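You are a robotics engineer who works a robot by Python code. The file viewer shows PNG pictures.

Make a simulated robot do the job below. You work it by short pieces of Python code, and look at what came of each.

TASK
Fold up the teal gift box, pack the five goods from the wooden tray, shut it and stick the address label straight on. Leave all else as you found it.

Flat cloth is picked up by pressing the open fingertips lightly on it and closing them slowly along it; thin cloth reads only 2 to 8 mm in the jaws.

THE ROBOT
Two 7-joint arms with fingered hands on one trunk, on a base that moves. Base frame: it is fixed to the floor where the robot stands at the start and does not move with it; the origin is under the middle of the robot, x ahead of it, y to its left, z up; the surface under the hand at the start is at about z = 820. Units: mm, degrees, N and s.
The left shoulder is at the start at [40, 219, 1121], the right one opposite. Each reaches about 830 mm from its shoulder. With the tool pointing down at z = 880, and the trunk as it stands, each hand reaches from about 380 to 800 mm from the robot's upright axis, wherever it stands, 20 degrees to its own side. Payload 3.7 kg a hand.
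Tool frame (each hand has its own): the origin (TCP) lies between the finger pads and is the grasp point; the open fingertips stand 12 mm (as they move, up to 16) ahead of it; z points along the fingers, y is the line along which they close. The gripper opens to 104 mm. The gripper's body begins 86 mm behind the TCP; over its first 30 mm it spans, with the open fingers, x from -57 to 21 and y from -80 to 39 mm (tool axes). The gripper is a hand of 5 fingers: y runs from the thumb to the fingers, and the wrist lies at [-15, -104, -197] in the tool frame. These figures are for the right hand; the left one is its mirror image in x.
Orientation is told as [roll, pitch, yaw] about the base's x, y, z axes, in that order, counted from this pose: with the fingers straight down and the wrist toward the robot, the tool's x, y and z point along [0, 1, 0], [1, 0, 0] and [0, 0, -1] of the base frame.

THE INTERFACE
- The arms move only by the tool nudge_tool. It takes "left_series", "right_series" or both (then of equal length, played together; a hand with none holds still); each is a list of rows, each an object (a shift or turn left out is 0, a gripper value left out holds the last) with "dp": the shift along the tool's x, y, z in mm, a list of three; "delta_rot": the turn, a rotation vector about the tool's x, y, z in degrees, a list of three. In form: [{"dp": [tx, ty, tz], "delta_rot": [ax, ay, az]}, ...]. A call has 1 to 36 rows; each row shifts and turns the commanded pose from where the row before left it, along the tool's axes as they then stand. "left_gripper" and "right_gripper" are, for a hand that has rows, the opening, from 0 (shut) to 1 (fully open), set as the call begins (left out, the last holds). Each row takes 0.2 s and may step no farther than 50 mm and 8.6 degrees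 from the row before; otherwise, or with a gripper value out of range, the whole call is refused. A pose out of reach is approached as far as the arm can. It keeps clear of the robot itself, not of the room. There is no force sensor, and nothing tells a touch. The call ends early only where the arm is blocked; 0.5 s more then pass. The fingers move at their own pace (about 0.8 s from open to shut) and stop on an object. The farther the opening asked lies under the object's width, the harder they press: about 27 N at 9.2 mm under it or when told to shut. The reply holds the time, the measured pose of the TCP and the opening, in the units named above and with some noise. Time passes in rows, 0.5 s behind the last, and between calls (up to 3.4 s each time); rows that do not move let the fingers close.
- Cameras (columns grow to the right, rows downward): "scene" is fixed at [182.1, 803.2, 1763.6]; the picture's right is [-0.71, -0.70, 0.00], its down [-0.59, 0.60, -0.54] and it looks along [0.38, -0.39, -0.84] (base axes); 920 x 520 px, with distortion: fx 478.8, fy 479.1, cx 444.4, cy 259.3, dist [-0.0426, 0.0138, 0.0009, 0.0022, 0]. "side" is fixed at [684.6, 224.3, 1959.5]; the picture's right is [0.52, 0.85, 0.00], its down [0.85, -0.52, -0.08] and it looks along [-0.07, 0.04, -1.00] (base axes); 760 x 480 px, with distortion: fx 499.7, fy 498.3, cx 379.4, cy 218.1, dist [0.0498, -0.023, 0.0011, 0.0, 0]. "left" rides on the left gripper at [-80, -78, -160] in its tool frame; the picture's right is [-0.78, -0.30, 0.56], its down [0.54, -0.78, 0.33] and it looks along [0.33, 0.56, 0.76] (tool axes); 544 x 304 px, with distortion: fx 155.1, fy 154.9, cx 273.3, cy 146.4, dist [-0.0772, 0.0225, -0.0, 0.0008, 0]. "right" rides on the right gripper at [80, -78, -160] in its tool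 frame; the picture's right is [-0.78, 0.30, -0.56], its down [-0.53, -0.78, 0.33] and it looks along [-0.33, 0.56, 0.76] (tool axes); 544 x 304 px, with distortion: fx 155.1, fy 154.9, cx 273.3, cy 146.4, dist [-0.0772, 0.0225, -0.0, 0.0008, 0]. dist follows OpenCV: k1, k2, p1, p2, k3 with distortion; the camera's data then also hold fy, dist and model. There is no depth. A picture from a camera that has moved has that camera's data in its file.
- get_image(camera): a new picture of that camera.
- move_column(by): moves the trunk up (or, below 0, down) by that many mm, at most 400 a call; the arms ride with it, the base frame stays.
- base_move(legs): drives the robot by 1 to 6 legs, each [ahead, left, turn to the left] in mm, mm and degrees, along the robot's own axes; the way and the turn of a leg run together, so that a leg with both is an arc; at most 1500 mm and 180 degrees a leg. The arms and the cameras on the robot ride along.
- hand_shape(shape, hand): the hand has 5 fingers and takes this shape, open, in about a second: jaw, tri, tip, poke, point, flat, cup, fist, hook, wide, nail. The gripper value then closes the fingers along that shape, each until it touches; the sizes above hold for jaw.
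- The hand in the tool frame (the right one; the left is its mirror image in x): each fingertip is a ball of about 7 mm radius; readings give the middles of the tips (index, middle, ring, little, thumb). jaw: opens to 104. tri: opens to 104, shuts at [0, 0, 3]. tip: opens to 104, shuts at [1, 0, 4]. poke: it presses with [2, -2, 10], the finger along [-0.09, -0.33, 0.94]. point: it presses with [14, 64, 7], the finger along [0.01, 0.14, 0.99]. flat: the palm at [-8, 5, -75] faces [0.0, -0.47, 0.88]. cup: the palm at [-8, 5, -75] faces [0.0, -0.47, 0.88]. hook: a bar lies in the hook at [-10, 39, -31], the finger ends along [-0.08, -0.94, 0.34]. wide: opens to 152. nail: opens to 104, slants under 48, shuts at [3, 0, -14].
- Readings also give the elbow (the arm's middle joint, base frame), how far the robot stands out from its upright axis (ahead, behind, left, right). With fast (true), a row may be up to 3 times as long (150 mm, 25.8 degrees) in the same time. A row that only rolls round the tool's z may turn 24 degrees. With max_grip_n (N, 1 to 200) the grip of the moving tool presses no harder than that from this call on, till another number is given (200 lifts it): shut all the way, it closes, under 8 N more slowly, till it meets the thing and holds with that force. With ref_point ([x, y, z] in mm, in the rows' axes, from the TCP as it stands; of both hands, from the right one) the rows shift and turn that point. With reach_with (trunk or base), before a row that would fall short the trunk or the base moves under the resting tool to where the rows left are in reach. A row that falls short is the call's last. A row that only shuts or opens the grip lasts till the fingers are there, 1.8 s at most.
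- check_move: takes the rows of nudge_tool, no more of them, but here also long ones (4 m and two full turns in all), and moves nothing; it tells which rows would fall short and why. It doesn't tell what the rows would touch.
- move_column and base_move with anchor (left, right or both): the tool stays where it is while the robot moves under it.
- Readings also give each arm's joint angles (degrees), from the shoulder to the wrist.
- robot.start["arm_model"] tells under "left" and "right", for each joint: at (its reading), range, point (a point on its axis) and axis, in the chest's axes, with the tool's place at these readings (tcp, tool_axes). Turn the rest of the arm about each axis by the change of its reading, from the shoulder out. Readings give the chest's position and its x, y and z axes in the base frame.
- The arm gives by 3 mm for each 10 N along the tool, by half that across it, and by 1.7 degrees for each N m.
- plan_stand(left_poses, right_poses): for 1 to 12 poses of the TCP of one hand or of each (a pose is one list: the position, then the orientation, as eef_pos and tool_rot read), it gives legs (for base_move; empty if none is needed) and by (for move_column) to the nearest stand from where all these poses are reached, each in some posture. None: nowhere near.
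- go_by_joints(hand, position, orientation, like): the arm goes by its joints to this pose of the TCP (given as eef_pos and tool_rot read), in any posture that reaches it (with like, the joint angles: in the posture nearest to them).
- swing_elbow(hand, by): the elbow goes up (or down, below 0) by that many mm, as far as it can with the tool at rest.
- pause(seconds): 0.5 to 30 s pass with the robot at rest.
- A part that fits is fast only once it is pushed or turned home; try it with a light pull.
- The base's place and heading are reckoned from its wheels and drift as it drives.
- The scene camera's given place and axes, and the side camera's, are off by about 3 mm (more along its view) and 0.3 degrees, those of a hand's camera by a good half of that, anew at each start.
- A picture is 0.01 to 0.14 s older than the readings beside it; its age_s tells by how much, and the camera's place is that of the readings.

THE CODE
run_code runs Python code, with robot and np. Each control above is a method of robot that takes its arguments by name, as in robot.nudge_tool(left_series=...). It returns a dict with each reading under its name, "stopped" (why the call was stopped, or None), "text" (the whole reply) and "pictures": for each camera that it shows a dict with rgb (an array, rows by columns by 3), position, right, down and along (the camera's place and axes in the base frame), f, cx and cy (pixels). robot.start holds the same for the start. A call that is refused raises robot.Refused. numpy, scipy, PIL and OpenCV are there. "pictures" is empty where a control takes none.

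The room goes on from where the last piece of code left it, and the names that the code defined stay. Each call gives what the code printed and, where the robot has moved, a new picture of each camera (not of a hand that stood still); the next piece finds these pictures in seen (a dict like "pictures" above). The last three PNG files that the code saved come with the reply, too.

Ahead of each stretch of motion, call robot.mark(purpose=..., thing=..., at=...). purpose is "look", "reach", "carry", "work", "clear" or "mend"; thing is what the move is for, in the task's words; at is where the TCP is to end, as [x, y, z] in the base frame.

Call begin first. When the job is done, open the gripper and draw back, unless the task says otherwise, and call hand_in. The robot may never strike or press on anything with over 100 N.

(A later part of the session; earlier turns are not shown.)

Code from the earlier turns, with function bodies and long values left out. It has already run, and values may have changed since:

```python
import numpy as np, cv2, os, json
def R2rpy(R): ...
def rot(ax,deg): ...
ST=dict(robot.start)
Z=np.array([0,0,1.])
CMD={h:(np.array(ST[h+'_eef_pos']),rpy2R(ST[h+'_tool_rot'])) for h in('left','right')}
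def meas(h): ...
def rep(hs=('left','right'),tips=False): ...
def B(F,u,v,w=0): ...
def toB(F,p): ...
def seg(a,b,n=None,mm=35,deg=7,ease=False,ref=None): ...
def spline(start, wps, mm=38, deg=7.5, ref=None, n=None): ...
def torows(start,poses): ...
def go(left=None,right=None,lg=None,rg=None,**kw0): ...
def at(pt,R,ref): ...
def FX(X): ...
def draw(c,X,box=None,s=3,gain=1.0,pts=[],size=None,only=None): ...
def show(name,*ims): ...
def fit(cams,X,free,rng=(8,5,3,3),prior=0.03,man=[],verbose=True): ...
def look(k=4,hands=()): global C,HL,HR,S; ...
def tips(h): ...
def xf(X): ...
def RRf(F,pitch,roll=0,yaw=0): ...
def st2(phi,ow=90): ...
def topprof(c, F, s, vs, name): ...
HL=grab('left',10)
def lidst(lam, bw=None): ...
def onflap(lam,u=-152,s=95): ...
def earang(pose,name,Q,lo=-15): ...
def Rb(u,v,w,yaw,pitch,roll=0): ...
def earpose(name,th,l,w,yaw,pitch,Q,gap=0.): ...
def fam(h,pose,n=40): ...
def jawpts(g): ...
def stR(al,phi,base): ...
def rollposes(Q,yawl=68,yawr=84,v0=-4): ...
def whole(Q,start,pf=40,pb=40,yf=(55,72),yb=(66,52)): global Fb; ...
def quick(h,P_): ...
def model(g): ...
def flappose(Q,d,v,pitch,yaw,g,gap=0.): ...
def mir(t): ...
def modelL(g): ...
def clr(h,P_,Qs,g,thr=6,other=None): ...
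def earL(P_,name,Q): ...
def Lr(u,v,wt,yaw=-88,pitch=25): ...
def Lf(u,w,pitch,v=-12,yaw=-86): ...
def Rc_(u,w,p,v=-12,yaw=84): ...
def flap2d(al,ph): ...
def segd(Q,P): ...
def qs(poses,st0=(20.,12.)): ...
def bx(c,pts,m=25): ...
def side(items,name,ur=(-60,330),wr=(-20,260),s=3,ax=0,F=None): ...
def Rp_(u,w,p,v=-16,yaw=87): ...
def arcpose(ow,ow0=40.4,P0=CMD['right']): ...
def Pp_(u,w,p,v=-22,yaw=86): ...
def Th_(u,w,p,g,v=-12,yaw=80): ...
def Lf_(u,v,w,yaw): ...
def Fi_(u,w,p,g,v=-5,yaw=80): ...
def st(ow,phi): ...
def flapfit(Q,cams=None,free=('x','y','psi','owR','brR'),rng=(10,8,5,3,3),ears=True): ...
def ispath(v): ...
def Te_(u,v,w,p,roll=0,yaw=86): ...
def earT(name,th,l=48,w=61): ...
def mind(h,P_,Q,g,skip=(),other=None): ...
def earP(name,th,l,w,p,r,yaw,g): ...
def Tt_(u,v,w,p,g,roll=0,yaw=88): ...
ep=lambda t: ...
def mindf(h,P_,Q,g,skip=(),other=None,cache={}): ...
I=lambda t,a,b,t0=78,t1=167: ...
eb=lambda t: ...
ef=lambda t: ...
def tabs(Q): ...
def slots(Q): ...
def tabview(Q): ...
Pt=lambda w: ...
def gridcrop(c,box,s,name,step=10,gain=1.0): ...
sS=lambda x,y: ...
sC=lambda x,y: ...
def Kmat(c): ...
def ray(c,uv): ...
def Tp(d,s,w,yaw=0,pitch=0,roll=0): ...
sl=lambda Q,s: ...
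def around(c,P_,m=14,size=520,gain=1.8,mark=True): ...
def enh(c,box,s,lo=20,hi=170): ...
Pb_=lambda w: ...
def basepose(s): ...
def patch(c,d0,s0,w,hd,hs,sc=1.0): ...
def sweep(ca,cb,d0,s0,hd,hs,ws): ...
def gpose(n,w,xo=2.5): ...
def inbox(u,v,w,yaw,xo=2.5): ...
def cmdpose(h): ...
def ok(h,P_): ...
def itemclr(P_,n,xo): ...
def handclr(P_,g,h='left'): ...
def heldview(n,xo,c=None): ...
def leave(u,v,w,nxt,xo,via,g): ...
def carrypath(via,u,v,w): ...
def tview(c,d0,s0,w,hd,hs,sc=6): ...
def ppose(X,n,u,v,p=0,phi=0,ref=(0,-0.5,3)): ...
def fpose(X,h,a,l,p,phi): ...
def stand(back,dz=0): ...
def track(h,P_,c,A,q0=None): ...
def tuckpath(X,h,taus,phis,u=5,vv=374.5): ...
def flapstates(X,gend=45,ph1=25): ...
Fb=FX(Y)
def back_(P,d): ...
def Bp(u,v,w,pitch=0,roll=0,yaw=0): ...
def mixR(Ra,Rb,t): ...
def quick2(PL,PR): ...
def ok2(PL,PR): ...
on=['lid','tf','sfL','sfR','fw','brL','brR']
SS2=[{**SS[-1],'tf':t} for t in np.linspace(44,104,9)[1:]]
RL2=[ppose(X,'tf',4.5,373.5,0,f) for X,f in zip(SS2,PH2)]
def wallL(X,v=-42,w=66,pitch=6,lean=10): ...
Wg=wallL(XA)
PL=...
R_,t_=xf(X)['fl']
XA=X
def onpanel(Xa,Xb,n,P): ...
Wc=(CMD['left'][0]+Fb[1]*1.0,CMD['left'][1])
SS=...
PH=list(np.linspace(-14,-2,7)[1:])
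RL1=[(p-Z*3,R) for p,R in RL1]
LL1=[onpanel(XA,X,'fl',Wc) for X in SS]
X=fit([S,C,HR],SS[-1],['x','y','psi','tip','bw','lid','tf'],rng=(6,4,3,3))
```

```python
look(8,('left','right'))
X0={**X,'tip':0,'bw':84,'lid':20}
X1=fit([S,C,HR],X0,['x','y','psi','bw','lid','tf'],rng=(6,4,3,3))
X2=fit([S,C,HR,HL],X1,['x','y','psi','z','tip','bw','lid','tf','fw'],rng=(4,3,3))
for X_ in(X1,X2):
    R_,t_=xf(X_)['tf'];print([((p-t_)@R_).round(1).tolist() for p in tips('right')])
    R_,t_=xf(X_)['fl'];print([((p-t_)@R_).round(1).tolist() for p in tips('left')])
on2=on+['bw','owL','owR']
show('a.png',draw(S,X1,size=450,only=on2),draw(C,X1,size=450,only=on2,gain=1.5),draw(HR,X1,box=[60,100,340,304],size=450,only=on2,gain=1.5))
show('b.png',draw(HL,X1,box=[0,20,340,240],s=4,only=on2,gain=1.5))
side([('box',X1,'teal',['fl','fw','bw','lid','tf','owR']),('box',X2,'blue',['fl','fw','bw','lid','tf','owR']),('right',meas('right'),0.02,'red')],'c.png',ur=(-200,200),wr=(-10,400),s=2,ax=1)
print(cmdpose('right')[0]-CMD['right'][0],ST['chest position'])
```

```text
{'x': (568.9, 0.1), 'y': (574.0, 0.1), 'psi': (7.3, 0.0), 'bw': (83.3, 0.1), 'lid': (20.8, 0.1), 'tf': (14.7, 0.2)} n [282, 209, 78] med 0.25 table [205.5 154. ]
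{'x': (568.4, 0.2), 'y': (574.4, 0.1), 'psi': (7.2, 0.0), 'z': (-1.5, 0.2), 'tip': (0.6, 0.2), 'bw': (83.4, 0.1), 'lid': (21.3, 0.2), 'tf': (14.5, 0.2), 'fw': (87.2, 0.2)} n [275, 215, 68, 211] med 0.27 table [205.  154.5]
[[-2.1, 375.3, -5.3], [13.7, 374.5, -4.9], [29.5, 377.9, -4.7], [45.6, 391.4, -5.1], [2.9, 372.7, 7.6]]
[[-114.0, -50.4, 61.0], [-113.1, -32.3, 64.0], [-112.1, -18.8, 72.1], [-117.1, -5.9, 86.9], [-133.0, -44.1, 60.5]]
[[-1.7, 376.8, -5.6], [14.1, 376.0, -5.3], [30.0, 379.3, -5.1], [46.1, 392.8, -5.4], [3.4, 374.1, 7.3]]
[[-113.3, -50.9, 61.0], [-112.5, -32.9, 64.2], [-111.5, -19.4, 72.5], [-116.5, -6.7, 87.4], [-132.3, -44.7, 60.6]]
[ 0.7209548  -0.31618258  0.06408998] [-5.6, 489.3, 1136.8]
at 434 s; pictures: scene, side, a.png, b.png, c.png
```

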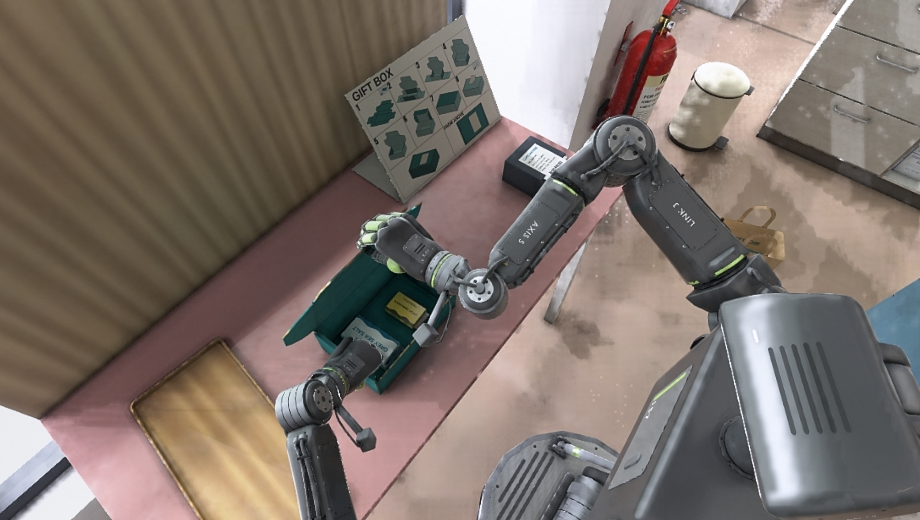

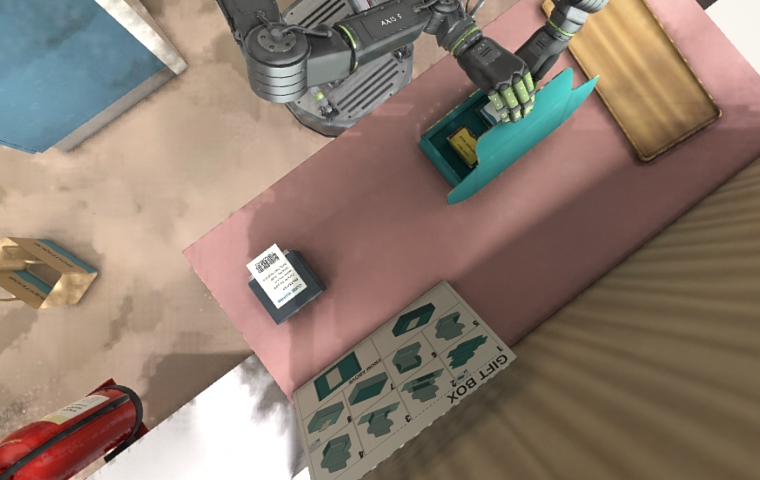

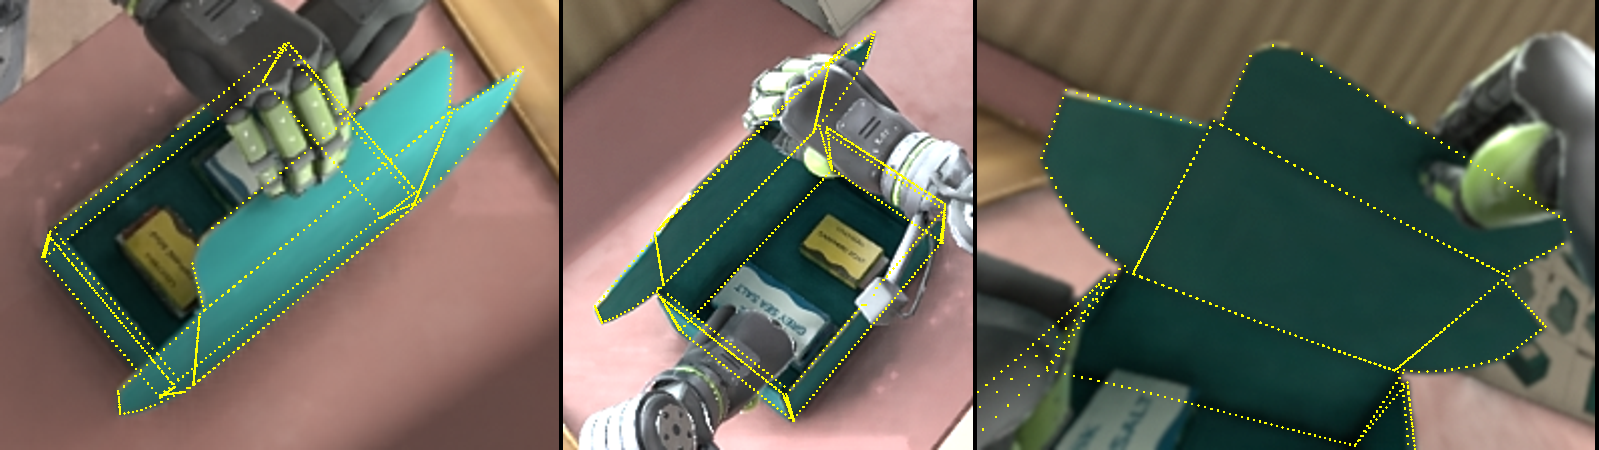

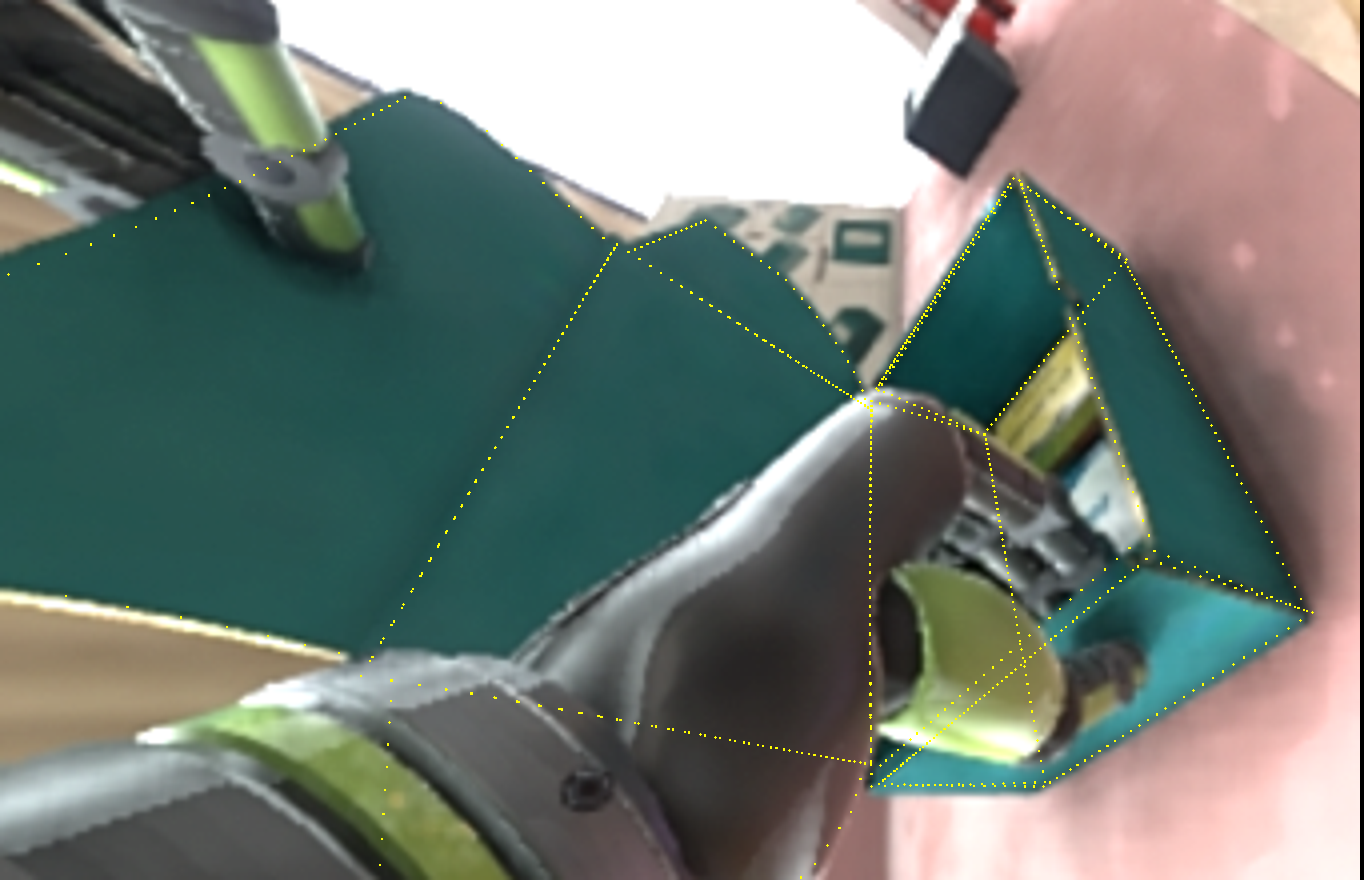

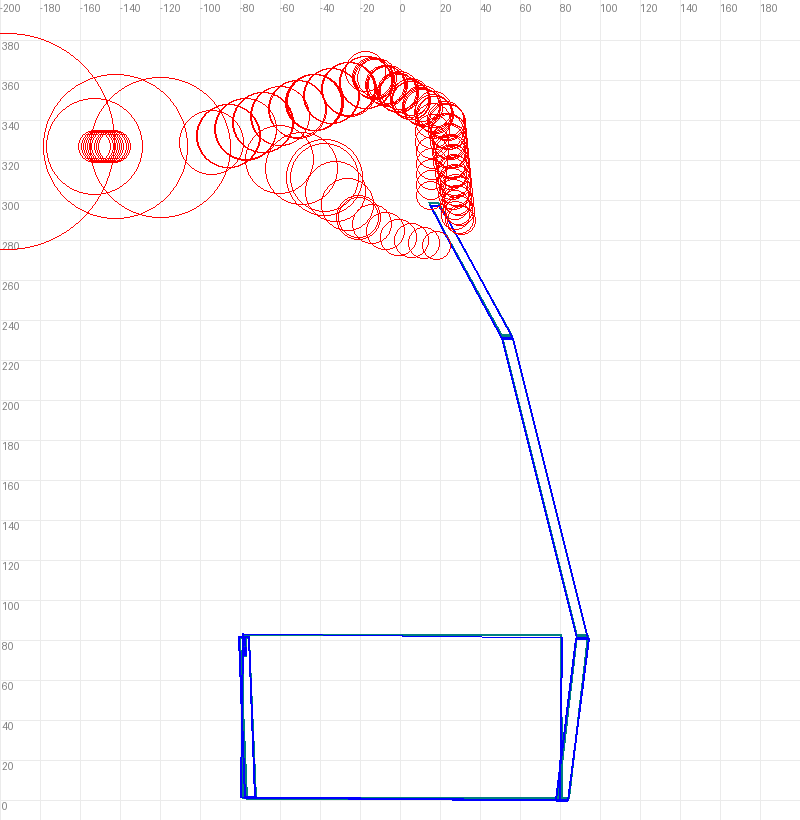

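```python
XB={**X1}
Xt={**XB,'lid':9,'tf':46,'bw':84}
Pt_=ppose(Xt,'tf',4.5,374,0,-19)
print(toB(Fb,Pt_[0]),R2rpy(Pt_[1]),toB(Fb,CMD['right'][0]))
P_=seg(CMD['right'],Pt_,n=4,ref=[0,-0.5,3]);ok('right',P_)
robot.mark(purpose='work',thing='tuck flap of the gift box lid',at=[float(x) for x in Pt_[0]])
go(right=P_,max_grip_n=27);rep(tips=True)
look(4,('left','right'))
best=None
for tf_,ld in((16,17),(30,13),(44,9)):
    X=fit([S,C,HR],{**XB,'tf':tf_,'lid':ld},['x','y','psi','bw','lid','tf'],rng=(6,4,3,3))
show('a.png',draw(S,X,size=450,only=on),draw(C,X,size=450,only=on),draw(HR,X,box=[60,100,340,304],size=450,only=on))
```

```text
[  5.79648361  34.45141854 277.46198247] [ 7.95138670e-16 -6.80000000e+01  7.34108708e+00] [  5.58158711  25.94772279 275.32137605]
t 435.2 stopped None
left [508.9 688.2 885.7] [13.2, -6.1, -83.3] err [1.1 1.1 1.8] [-0.2 -0.3 -0.2] w 3.3 q [ 59  38 -53  86  93 -69 -61]
   tips [[-6.2, 6.7, 3.1], [12.1, 7.7, 4.4], [27.1, 9.4, -0.2], [43.1, 5.9, -12.1], [0.1, -12.3, 3.0]]
right [ 598.2  574.5 1100. ] [-0.6, -68.0, 8.8] err [-2.   1.1  2.5] [-0.2 -0.   0.9] w 0.5 q [ 106   13 -119  105   -6  -93  118]
   tips [[3.6, 6.5, 3.2], [-6.8, 6.1, 5.0], [-27.1, 7.2, -0.5], [-43.2, 12.0, -12.2], [1.6, -6.2, 1.4]]
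{'x': (568.8, 0.1), 'y': (573.6, 0.1), 'psi': (7.4, 0.0), 'bw': (83.1, 0.1), 'lid': (11.7, 0.2), 'tf': (37.5, 0.2)} n [290, 166, 39] med 0.24 table [205.4 153.7]
{'x': (568.7, 0.1), 'y': (573.8, 0.1), 'psi': (7.3, 0.0), 'bw': (83.0, 0.1), 'lid': (11.8, 0.2), 'tf': (39.1, 0.2)} n [288, 166, 42] med 0.23 table [205.3 153.8]
{'x': (568.7, 0.1), 'y': (573.8, 0.1), 'psi': (7.3, 0.0), 'bw': (83.0, 0.1), 'lid': (11.8, 0.2), 'tf': (39.2, 0.3)} n [289, 170, 39] med 0.23 table [205.3 153.9]
at 435 s; pictures: scene, right, side, a.png
```

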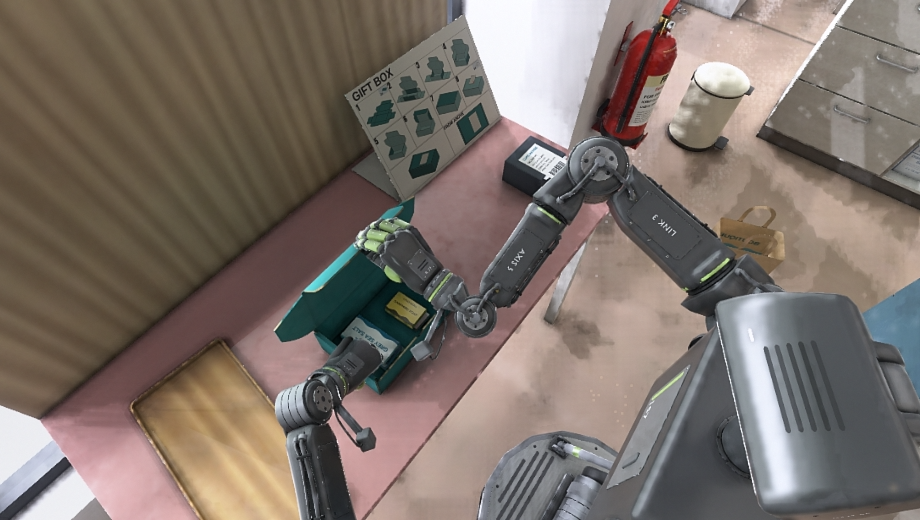

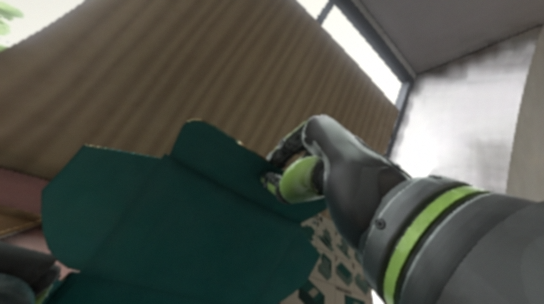

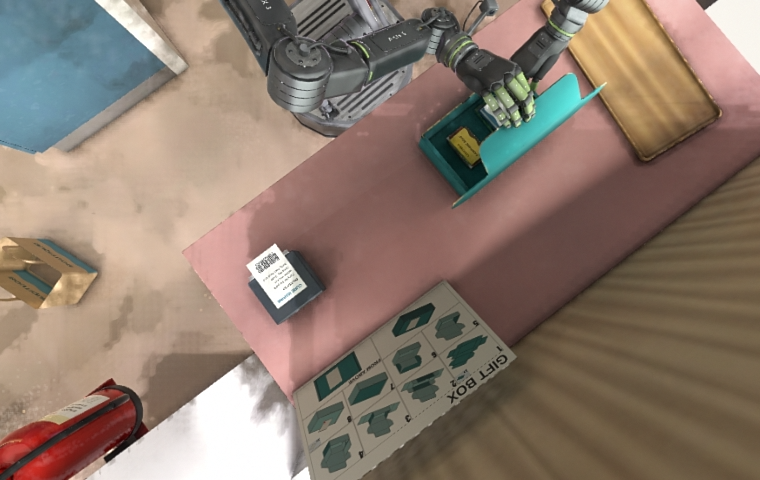

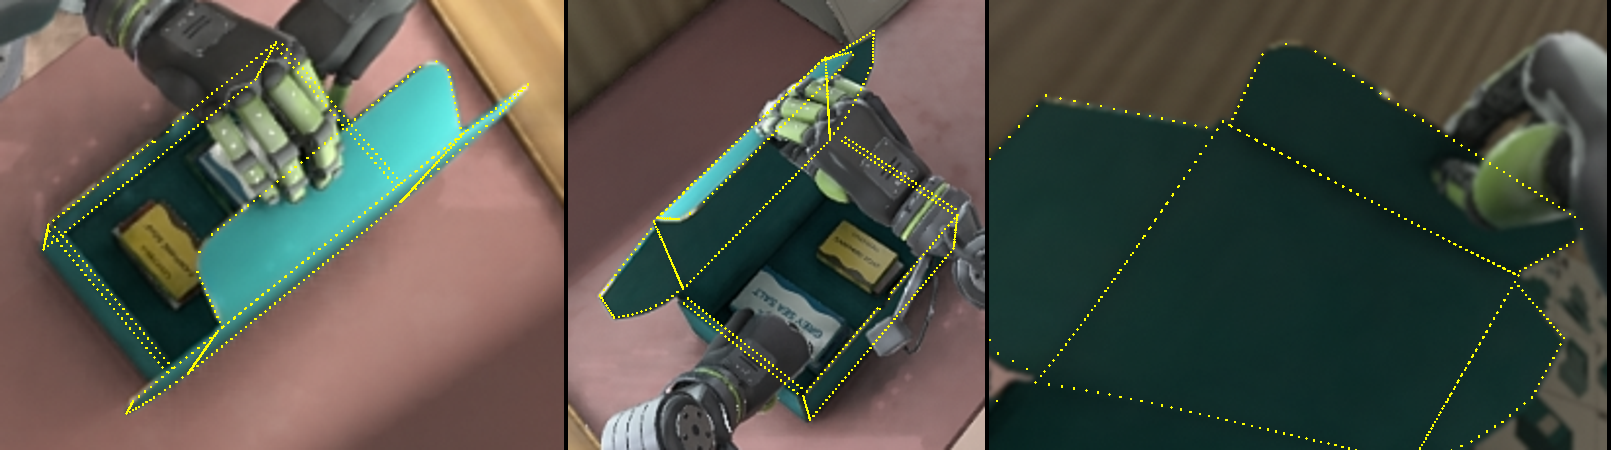

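```python
XB=X
R_,t_=xf(X)['tf'];print([((p-t_)@R_).round(1).tolist() for p in tips('right')])
SS2=[{**XB,'tf':t,'lid':10,'bw':83.3} for t in np.linspace(46,106,8)[1:]];PH2=list(np.linspace(-19,24,8)[1:])
RL2=[ppose(X_,'tf',4.5,374,0,f) for X_,f in zip(SS2,PH2)]
print([R2rpy(p[1])[1].round() for p in RL2],quick('right',RL2))
print([ '%d %s'%mindf('right',r,X_,0.02,skip=[('','tf')],other=(CMD['left'],0.05)) for r,X_ in zip(RL2,SS2)])
print([ '%d %s'%mindf('left',CMD['left'],X_,0.05,skip=[('','owL'),('','iwL'),('','brL'),('','feL'),('','beL'),('','fw')]) for X_ in SS2])
ok('right',RL2)
go(right=RL2,max_grip_n=18);rep(tips=True)
look(4,('left','right'))
X=fit([S,C,HR],SS2[-1],['x','y','psi','bw','lid','tf'],rng=(6,4,3,3))
show('a.png',draw(S,X,size=450,only=on),draw(C,X,size=450,only=on),draw(HL,X,box=[0,0,340,304],size=450,only=on))
```

```text
[[-0.6, 377.4, -4.6], [9.8, 375.6, -5.1], [30.1, 380.9, -4.2], [46.3, 393.4, -4.0], [1.5, 373.9, 7.7]]
[np.float64(-71.0), np.float64(-73.0), np.float64(-76.0), np.float64(-78.0), np.float64(-80.0), np.float64(-83.0), np.float64(-85.0)] every row is in reach
['50 thumbtip-lid', '51 thumbtip-lid', '50 middletip-lid', '49 middletip-lid', '48 middletip-lid', '47 middletip-lid', '41 cam-HAND']
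['51 indextip-fl', '51 indextip-fl', '51 indextip-fl', '51 indextip-fl', '51 indextip-fl', '51 indextip-fl', '51 indextip-fl']
t 437.1 stopped None
left [508.2 686.  885.9] [13.2, -6.1, -83.5] err [ 0.4 -1.1  2. ] [-0.2 -0.3 -0.4] w 3.2 q [ 59  38 -53  86  93 -68 -62]
   tips [[-5.6, 6.9, 3.6], [10.5, 6.9, 3.8], [26.9, 9.1, -0.9], [41.8, 6.4, -12.2], [0.1, -12.3, 3.0]]
right [ 587.2  572.5 1041.5] [5.6, -86.2, 2.4] err [-1.5  0.6  3.7] [ 0.5 -0.9  0.7] w 1.0 q [  86   11 -121   93  -38 -103  119]
   tips [[4.9, 5.8, 2.7], [-6.8, 6.1, 5.0], [-27.0, 6.2, -0.5], [-41.4, 7.7, -12.1], [0.9, -8.3, 3.6]]
{'x': (568.4, 0.1), 'y': (573.9, 0.1), 'psi': (7.4, 0.0), 'bw': (82.9, 0.1), 'lid': (10.1, 0.1), 'tf': (103.4, 0.2)} n [301, 266, 29] med 0.15 table [205. 154.]
at 437 s; pictures: scene, right, side, a.png
```

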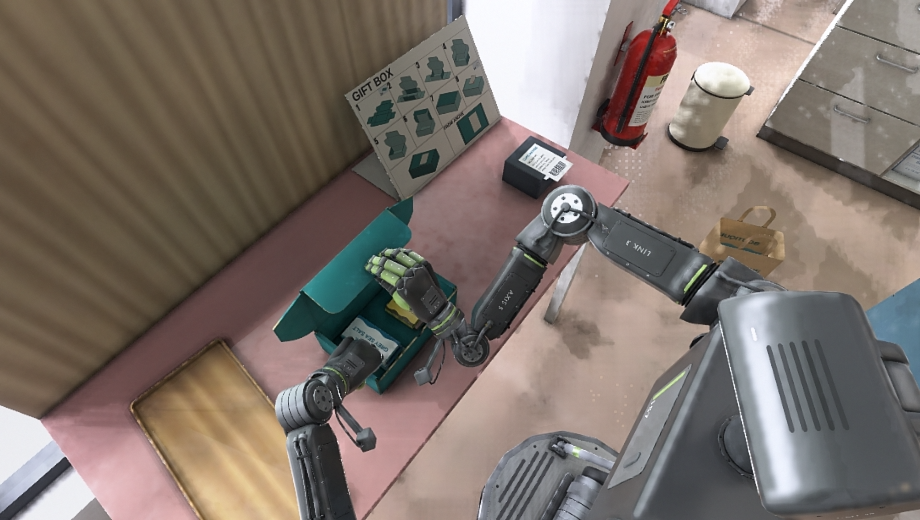

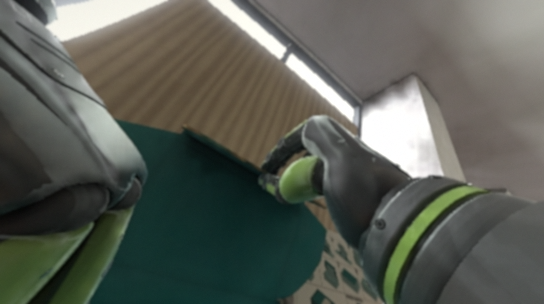

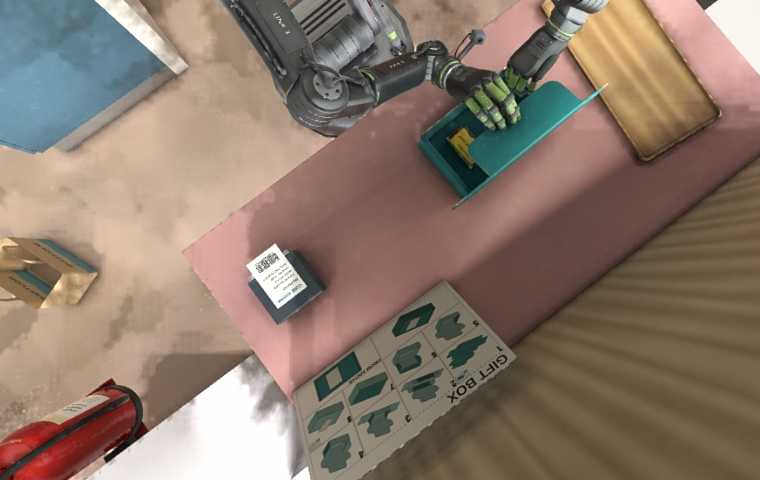

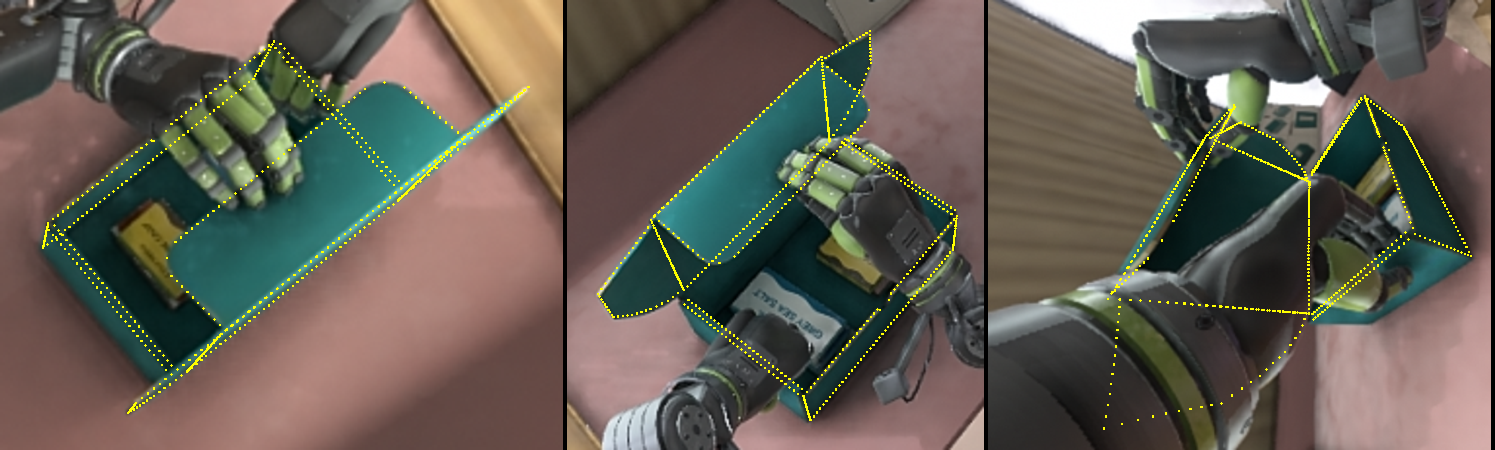

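```python
XB=X;Y={**XB,'tf':52,'lid':17,'bw':85};Fb=FX(Y)
R0=CMD['right']
P_=spline(R0,[Bp(5,10,246,78),Bp(6,-2,266,68),Bp(25,-42,288,58,-4,6)],mm=25,deg=7)
print(len(P_),['%d %s'%mindf('right',p,Y,0.35,other=(CMD['left'],0.05)) for p in P_]);ok('right',P_)
robot.mark(purpose='clear',thing='tuck flap of the gift box lid',at=[float(x) for x in P_[-1][0]])
go(right=[R0]+P_,rg=0.35);rep()
look(5,('left','right'))
X=fit([S,C,HR],Y,['x','y','psi','bw','lid','tf','sfL','sfR'],rng=(8,6,4,3,3))
show('a.png',draw(S,X,size=450,only=on),draw(C,X,size=450,only=on),draw(HR,X,box=[0,100,400,304],size=350,only=on))
```

```text
5 ['0 littletip-tf', '13 littletip-tf', '11 thumbtip-tf', '12 thumbtip-tf', '30 thumbtip-tf']
t 439.8 stopped None
left [507.6 685.4 885.5] [13.0, -6.0, -83.4] err [-0.2 -1.7  1.6] [-0.1 -0.1 -0.3] w 4.0 q [ 59  38 -53  86  94 -69 -61]
right [ 531.7  543.5 1108.5] [-7.5, -58.0, 20.1] err [ 1.8 -0.2  0.5] [ 0.1 -0.2  0.3] w 37.7 q [  98   27 -100  124   -3  -91   96]
{'x': (568.4, 0.1), 'y': (573.9, 0.1), 'psi': (7.9, 0.0), 'bw': (83.1, 0.1), 'lid': (12.1, 0.1), 'tf': (53.1, 0.2), 'sfL': (0.8, 0.3), 'sfR': (1.2, 0.3)} n [285, 273, 73] med 0.2 table [205.  153.9]
at 440 s; pictures: scene, right, side, a.png
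```

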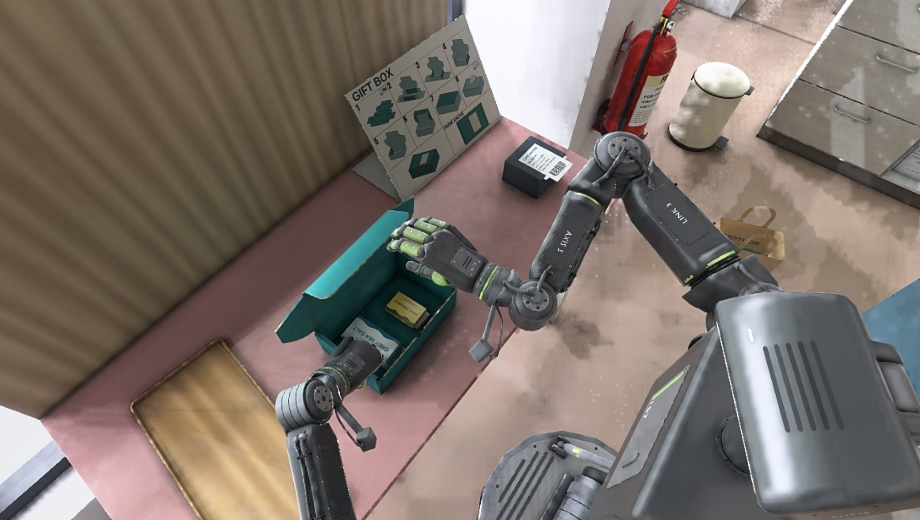

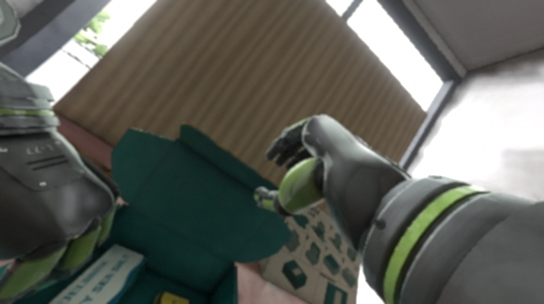

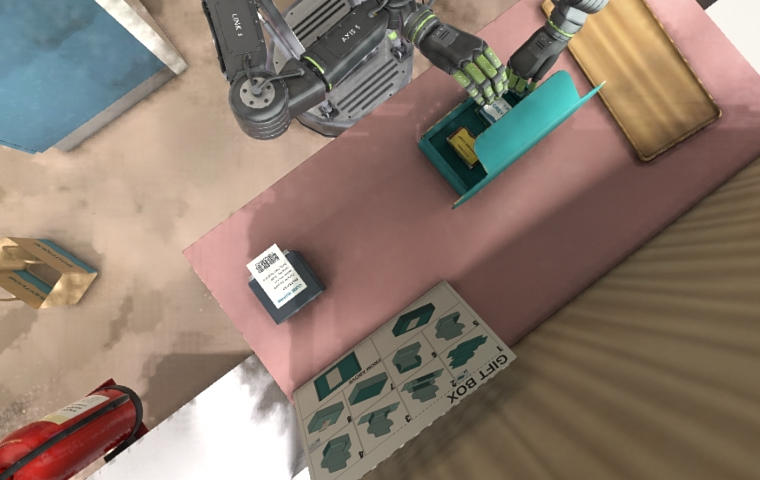

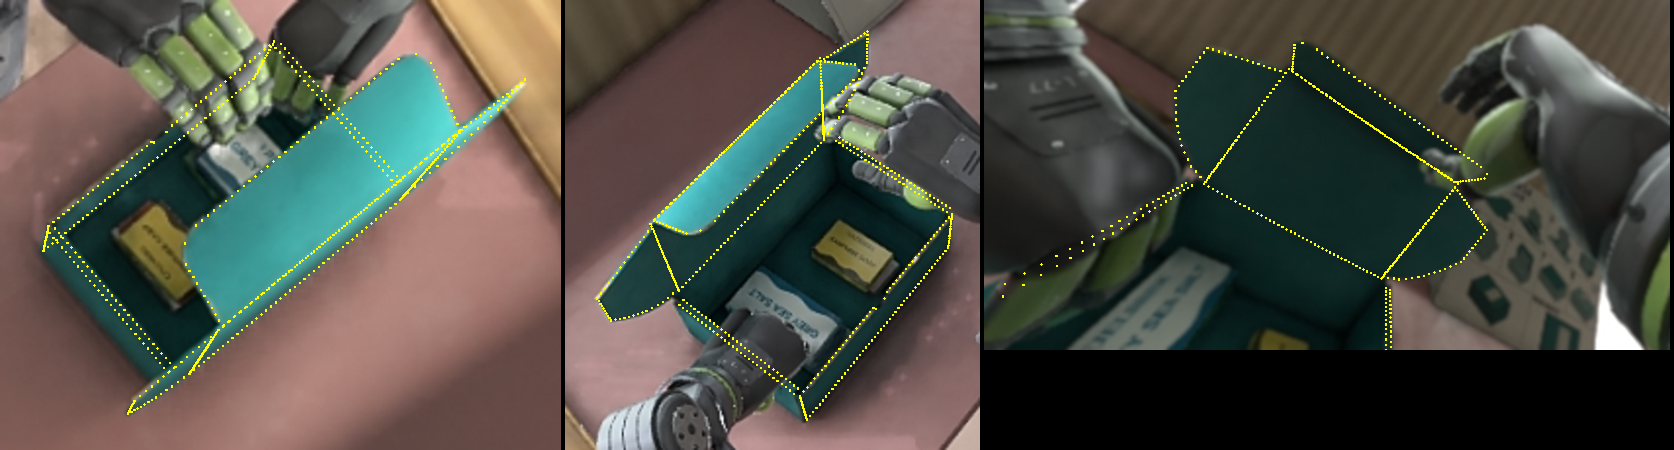

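```python
Y=X;Fb=FX(Y)
look(12,('left','right'))
show('a.png',draw(C,Y,box=[380,235,470,335],s=8,only=[],gain=2.2),draw(S,Y,box=[410,120,480,210],s=8.8,only=[],gain=1.6))
show('b.png',draw(C,Y,box=[380,235,470,335],s=8,only=['owR','brR','iwR','bw','fw'],gain=2.2),draw(HL,Y,box=[220,30,340,230],s=4,only=['owR','brR','iwR','bw','fw','owL'],gain=2))
```

```text
at 440 s; pictures: a.png, b.png
```

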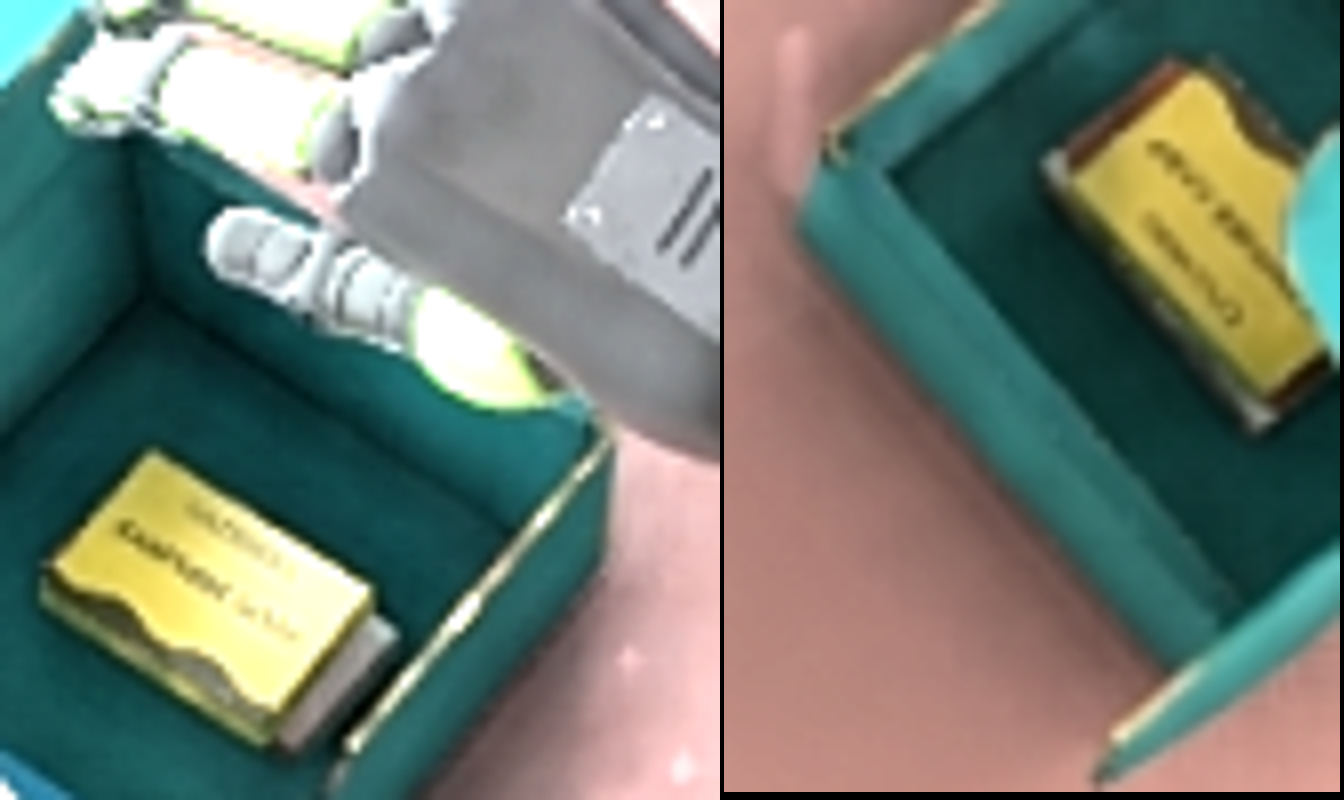

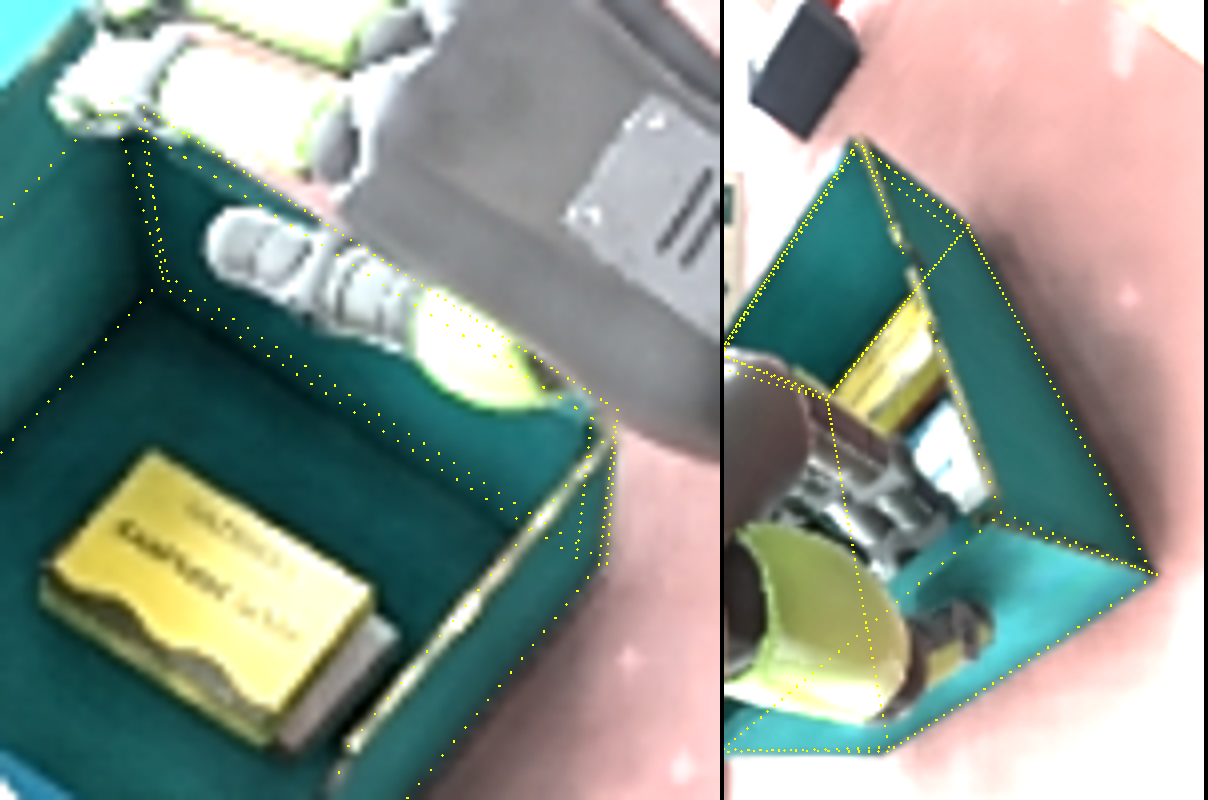

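```python
A_F,L_F,P_F=44,121,47
def fp2(X,h,phi,lead=0,a=None,l=None,p=None):
    a=a or A_F;l=l or L_F;p=p or P_F;k='sfL' if h=='left' else 'sfR'
    P=fpose(X,h,a,l,p,phi);R=fpose({**X,k:X[k]+lead},h,a,l,p,phi)[1];return at(P[0]+P[1]@np.array([0,-0.5,3]),R,[0,-0.5,3])
KEY=np.array([[1,-18,0],[6,-24,4],[13,-28,9],[22,-26,9],[33,-20,7],[45,-12,4],[57,-4,1],[69,5,0],[80,14,0],[88,20,0],[95,25,0]])
def swing(X):return [({**X,'sfL':t,'sfR':t},f,ld) for t,f,ld in KEY]
def lower(X,gend=45,n=7):
    l1=180-X['bw']-gend;return [({**X,'sfL':95,'sfR':95,'lid':l},25,0) for l in np.linspace(X['lid'],l1,n+1)[1:]]
SW=swing(Y);LO=lower(Y)
FL=[fp2(X,'left',f,ld) for X,f,ld in SW+LO];FR=[fp2(X,'right',f,ld) for X,f,ld in SW+LO]
print([np.round(np.linalg.norm(r['delta_rot']),1) for r in torows(FR[0],FR[1:])])
print(['%d %s'%mindf('right',r,X,0.02,skip=[('','sfR')],other=(l,0.02)) for l,r,(X,f,ld) in zip(FL,FR,SW+LO)])
def appr(h,d):
    P=FL[0] if h=='left' else FR[0];z=fpose(Y,h,A_F,L_F,P_F,0)[1][:,2];return (P[0]-z*d,P[1])
R0=CMD['right'];L0=CMD['left']
print(toB(Fb,R0[0]),toB(Fb,appr('right',50)[0]))
PR=spline(R0,[(B(Fb,125,-38,285),mixR(R0[1],FR[0][1],.45)),(B(Fb,190,22,268),mixR(R0[1],FR[0][1],.8)),appr('right',50),appr('right',20)],mm=40,n=14)
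PL=spline(L0,[back_(L0,42),(B(Fb,-160,-42,160),mixR(L0[1],FL[0][1],.3)),(B(Fb,-205,5,232),mixR(L0[1],FL[0][1],.7)),appr('left',50),appr('left',20)],mm=40,n=14)
print(['%d %s'%mindf('right',r,Y,0.3,other=(l,0.3)) for l,r in zip(PL,PR)]);print(['%d %s'%mindf('left',l,Y,0.3) for l in PL])
print(max(np.linalg.norm(r['delta_rot']) for r in torows(L0,PL)),max(np.linalg.norm(r['dp']) for r in torows(L0,PL)),max(np.linalg.norm(r['delta_rot']) for r in torows(R0,PR)))
print(quick2(PL+FL,PR+FR))
```

```text
[np.float64(13.8), np.float64(15.0), np.float64(7.8), np.float64(6.6), np.float64(6.8), np.float64(6.8), np.float64(8.2), np.float64(8.2), np.float64(5.9), np.float64(5.1), np.float64(5.7), np.float64(5.7), np.float64(5.7), np.float64(5.7), np.float64(5.7), np.float64(5.7), np.float64(5.7)]
['34 indextip-lid', '33 thumbtip-lid', '32 thumbtip-lid', '32 thumbtip-lid', '33 thumbtip-lid', '34 indextip-lid', '31 thenar-tf', '28 thenar-tf', '25 thenar-tf', '23 thenar-tf', '22 thenar-tf', '22 thenar-tf', '22 thenar-tf', '22 thenar-tf', '22 thenar-tf', '22 thenar-tf', '14 little-brR', '1 little-brR']
[ 24.60448028 -42.28761114 288.        ] [194.1282226   71.32584742 241.333638  ]
['37 middletip-tf', '36 middletip-tf', '33 middletip-tf', '34 middletip-tf', '36 indextip-tf', '38 indextip-tf', '44 indextip-tf', '54 indextip-tf', '64 indextip-tf', '63 middletip-sfR', '49 middletip-sfR', '37 thumbtip-sfR', '21 thumbtip-sfR', '13 thumbtip-sfR']
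['18 indextip-brL', '35 indextip-brL', '46 little-tf', '51 little-tf', '50 little-sfL', '48 little-sfL', '49 little-sfL', '49 ring-sfL', '48 ring-sfL', '43 middle-sfL', '33 middletip-sfL', '29 middletip-sfL', '29 thumbtip-sfL', '13 thumbtip-sfL']
8.459791391206357 43.77938577889804 4.484252887747265
every row is in reach
at 440 s; pictures: scene, side
```

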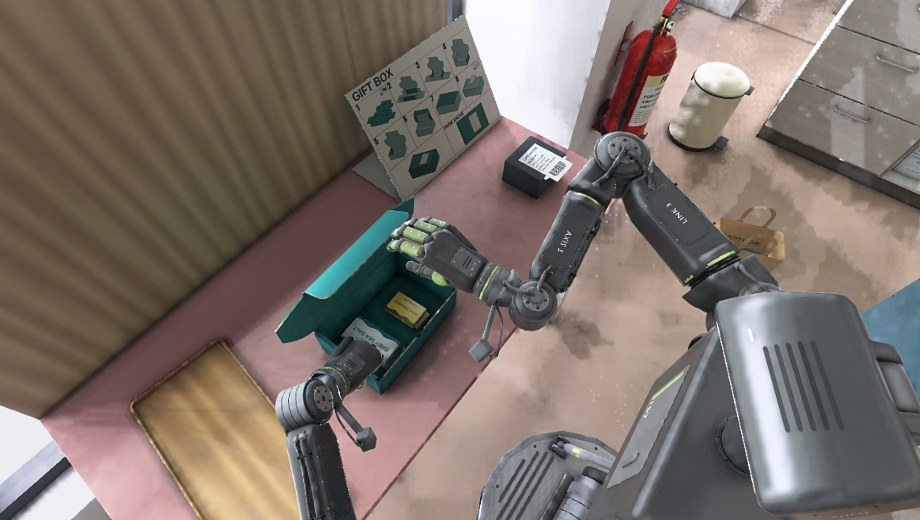

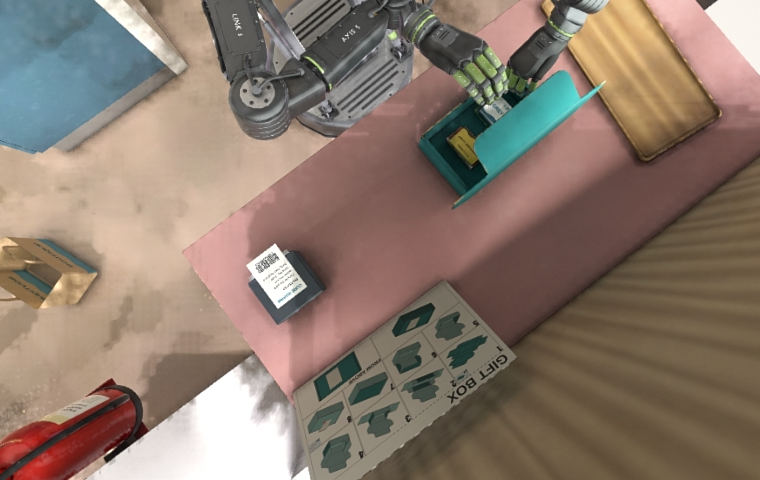

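```python
robot.mark(purpose='reach',thing='side flaps of the gift box lid',at=[float(x) for x in FR[0][0]])
go(left=[L0],lg=0.3)
go(left=PL,right=PR,rg=0.3);rep(tips=True)
look(5,('left','right'))
X=fit([S,C],Y,['x','y','psi','bw','lid','tf','sfL','sfR'],rng=(4,3,3))
Xh=fit([HR,HL],X,['x','y','z'],rng=(4,3,3))
for h,n in(('left','sfL'),('right','sfR')):
    R_,t_=xf(X)[n];print([((p-t_)@R_).round(1).tolist() for p in tips(h)],(cmdpose(h)[0]-CMD[h][0]).round(1))
show('a.png',draw(S,X,size=450,only=on,pts=tips('left')+tips('right')),draw(C,X,size=450,only=on,pts=tips('left')+tips('right')))
show('b.png',draw(HL,X,box=[200,60,480,304],s=2.5,only=on),draw(HR,X,box=[64,60,344,304],s=2.5,only=on))
```

```text
t 445.1 stopped None
left [ 618.5  756.1 1040.4] [-46.0, -18.1, 21.7] err [0.8 0.  0.9] [-0.3 -0.1 -0.1] w 31.1 q [ 60  45 -45  93  53 -43  62]
   tips [[-6.4, 23.6, 3.8], [10.7, 22.9, 3.9], [29.2, 23.5, 0.0], [42.4, 25.2, -12.3], [0.2, -23.9, 3.0]]
right [ 667.6  412.4 1037.7] [46.0, -18.2, -5.9] err [ 2.2  0.4 -1.8] [ 0.3 -0.1  0.1] w 30.1 q [ 94  53 -97  94  46 -23  96]
   tips [[6.1, 21.5, 4.3], [-11.1, 23.2, 3.2], [-27.2, 22.7, 0.2], [-43.2, 25.6, -11.8], [-0.5, -24.6, 3.6]]
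{'x': (568.3, 0.1), 'y': (574.7, 0.1), 'psi': (7.8, 0.0), 'bw': (83.1, 0.1), 'lid': (12.1, 0.1), 'tf': (53.7, 0.6), 'sfL': (1.1, 0.5), 'sfR': (1.5, 0.4)} n [317, 364] med 0.2 table [205.  154.8]
{'x': (569.7, 0.2), 'y': (573.4, 0.1), 'z': (0.8, 0.1)} n [201, 137] med 0.42 table [206.3 153.3]
[[-170.6, 305.7, -24.0], [-182.9, 293.8, -23.4], [-199.0, 283.9, -22.8], [-217.0, 283.8, -20.7], [-166.0, 291.0, 21.5]] [-0.4 -0.4  0.2]
[[171.4, 301.9, -24.1], [184.9, 291.2, -25.6], [198.5, 282.2, -24.3], [218.6, 280.2, -23.7], [167.4, 287.4, 20.0]] [ 1.6  0.6 -0.3]
at 445 s; pictures: scene, right, left, side, a.png, b.png
```

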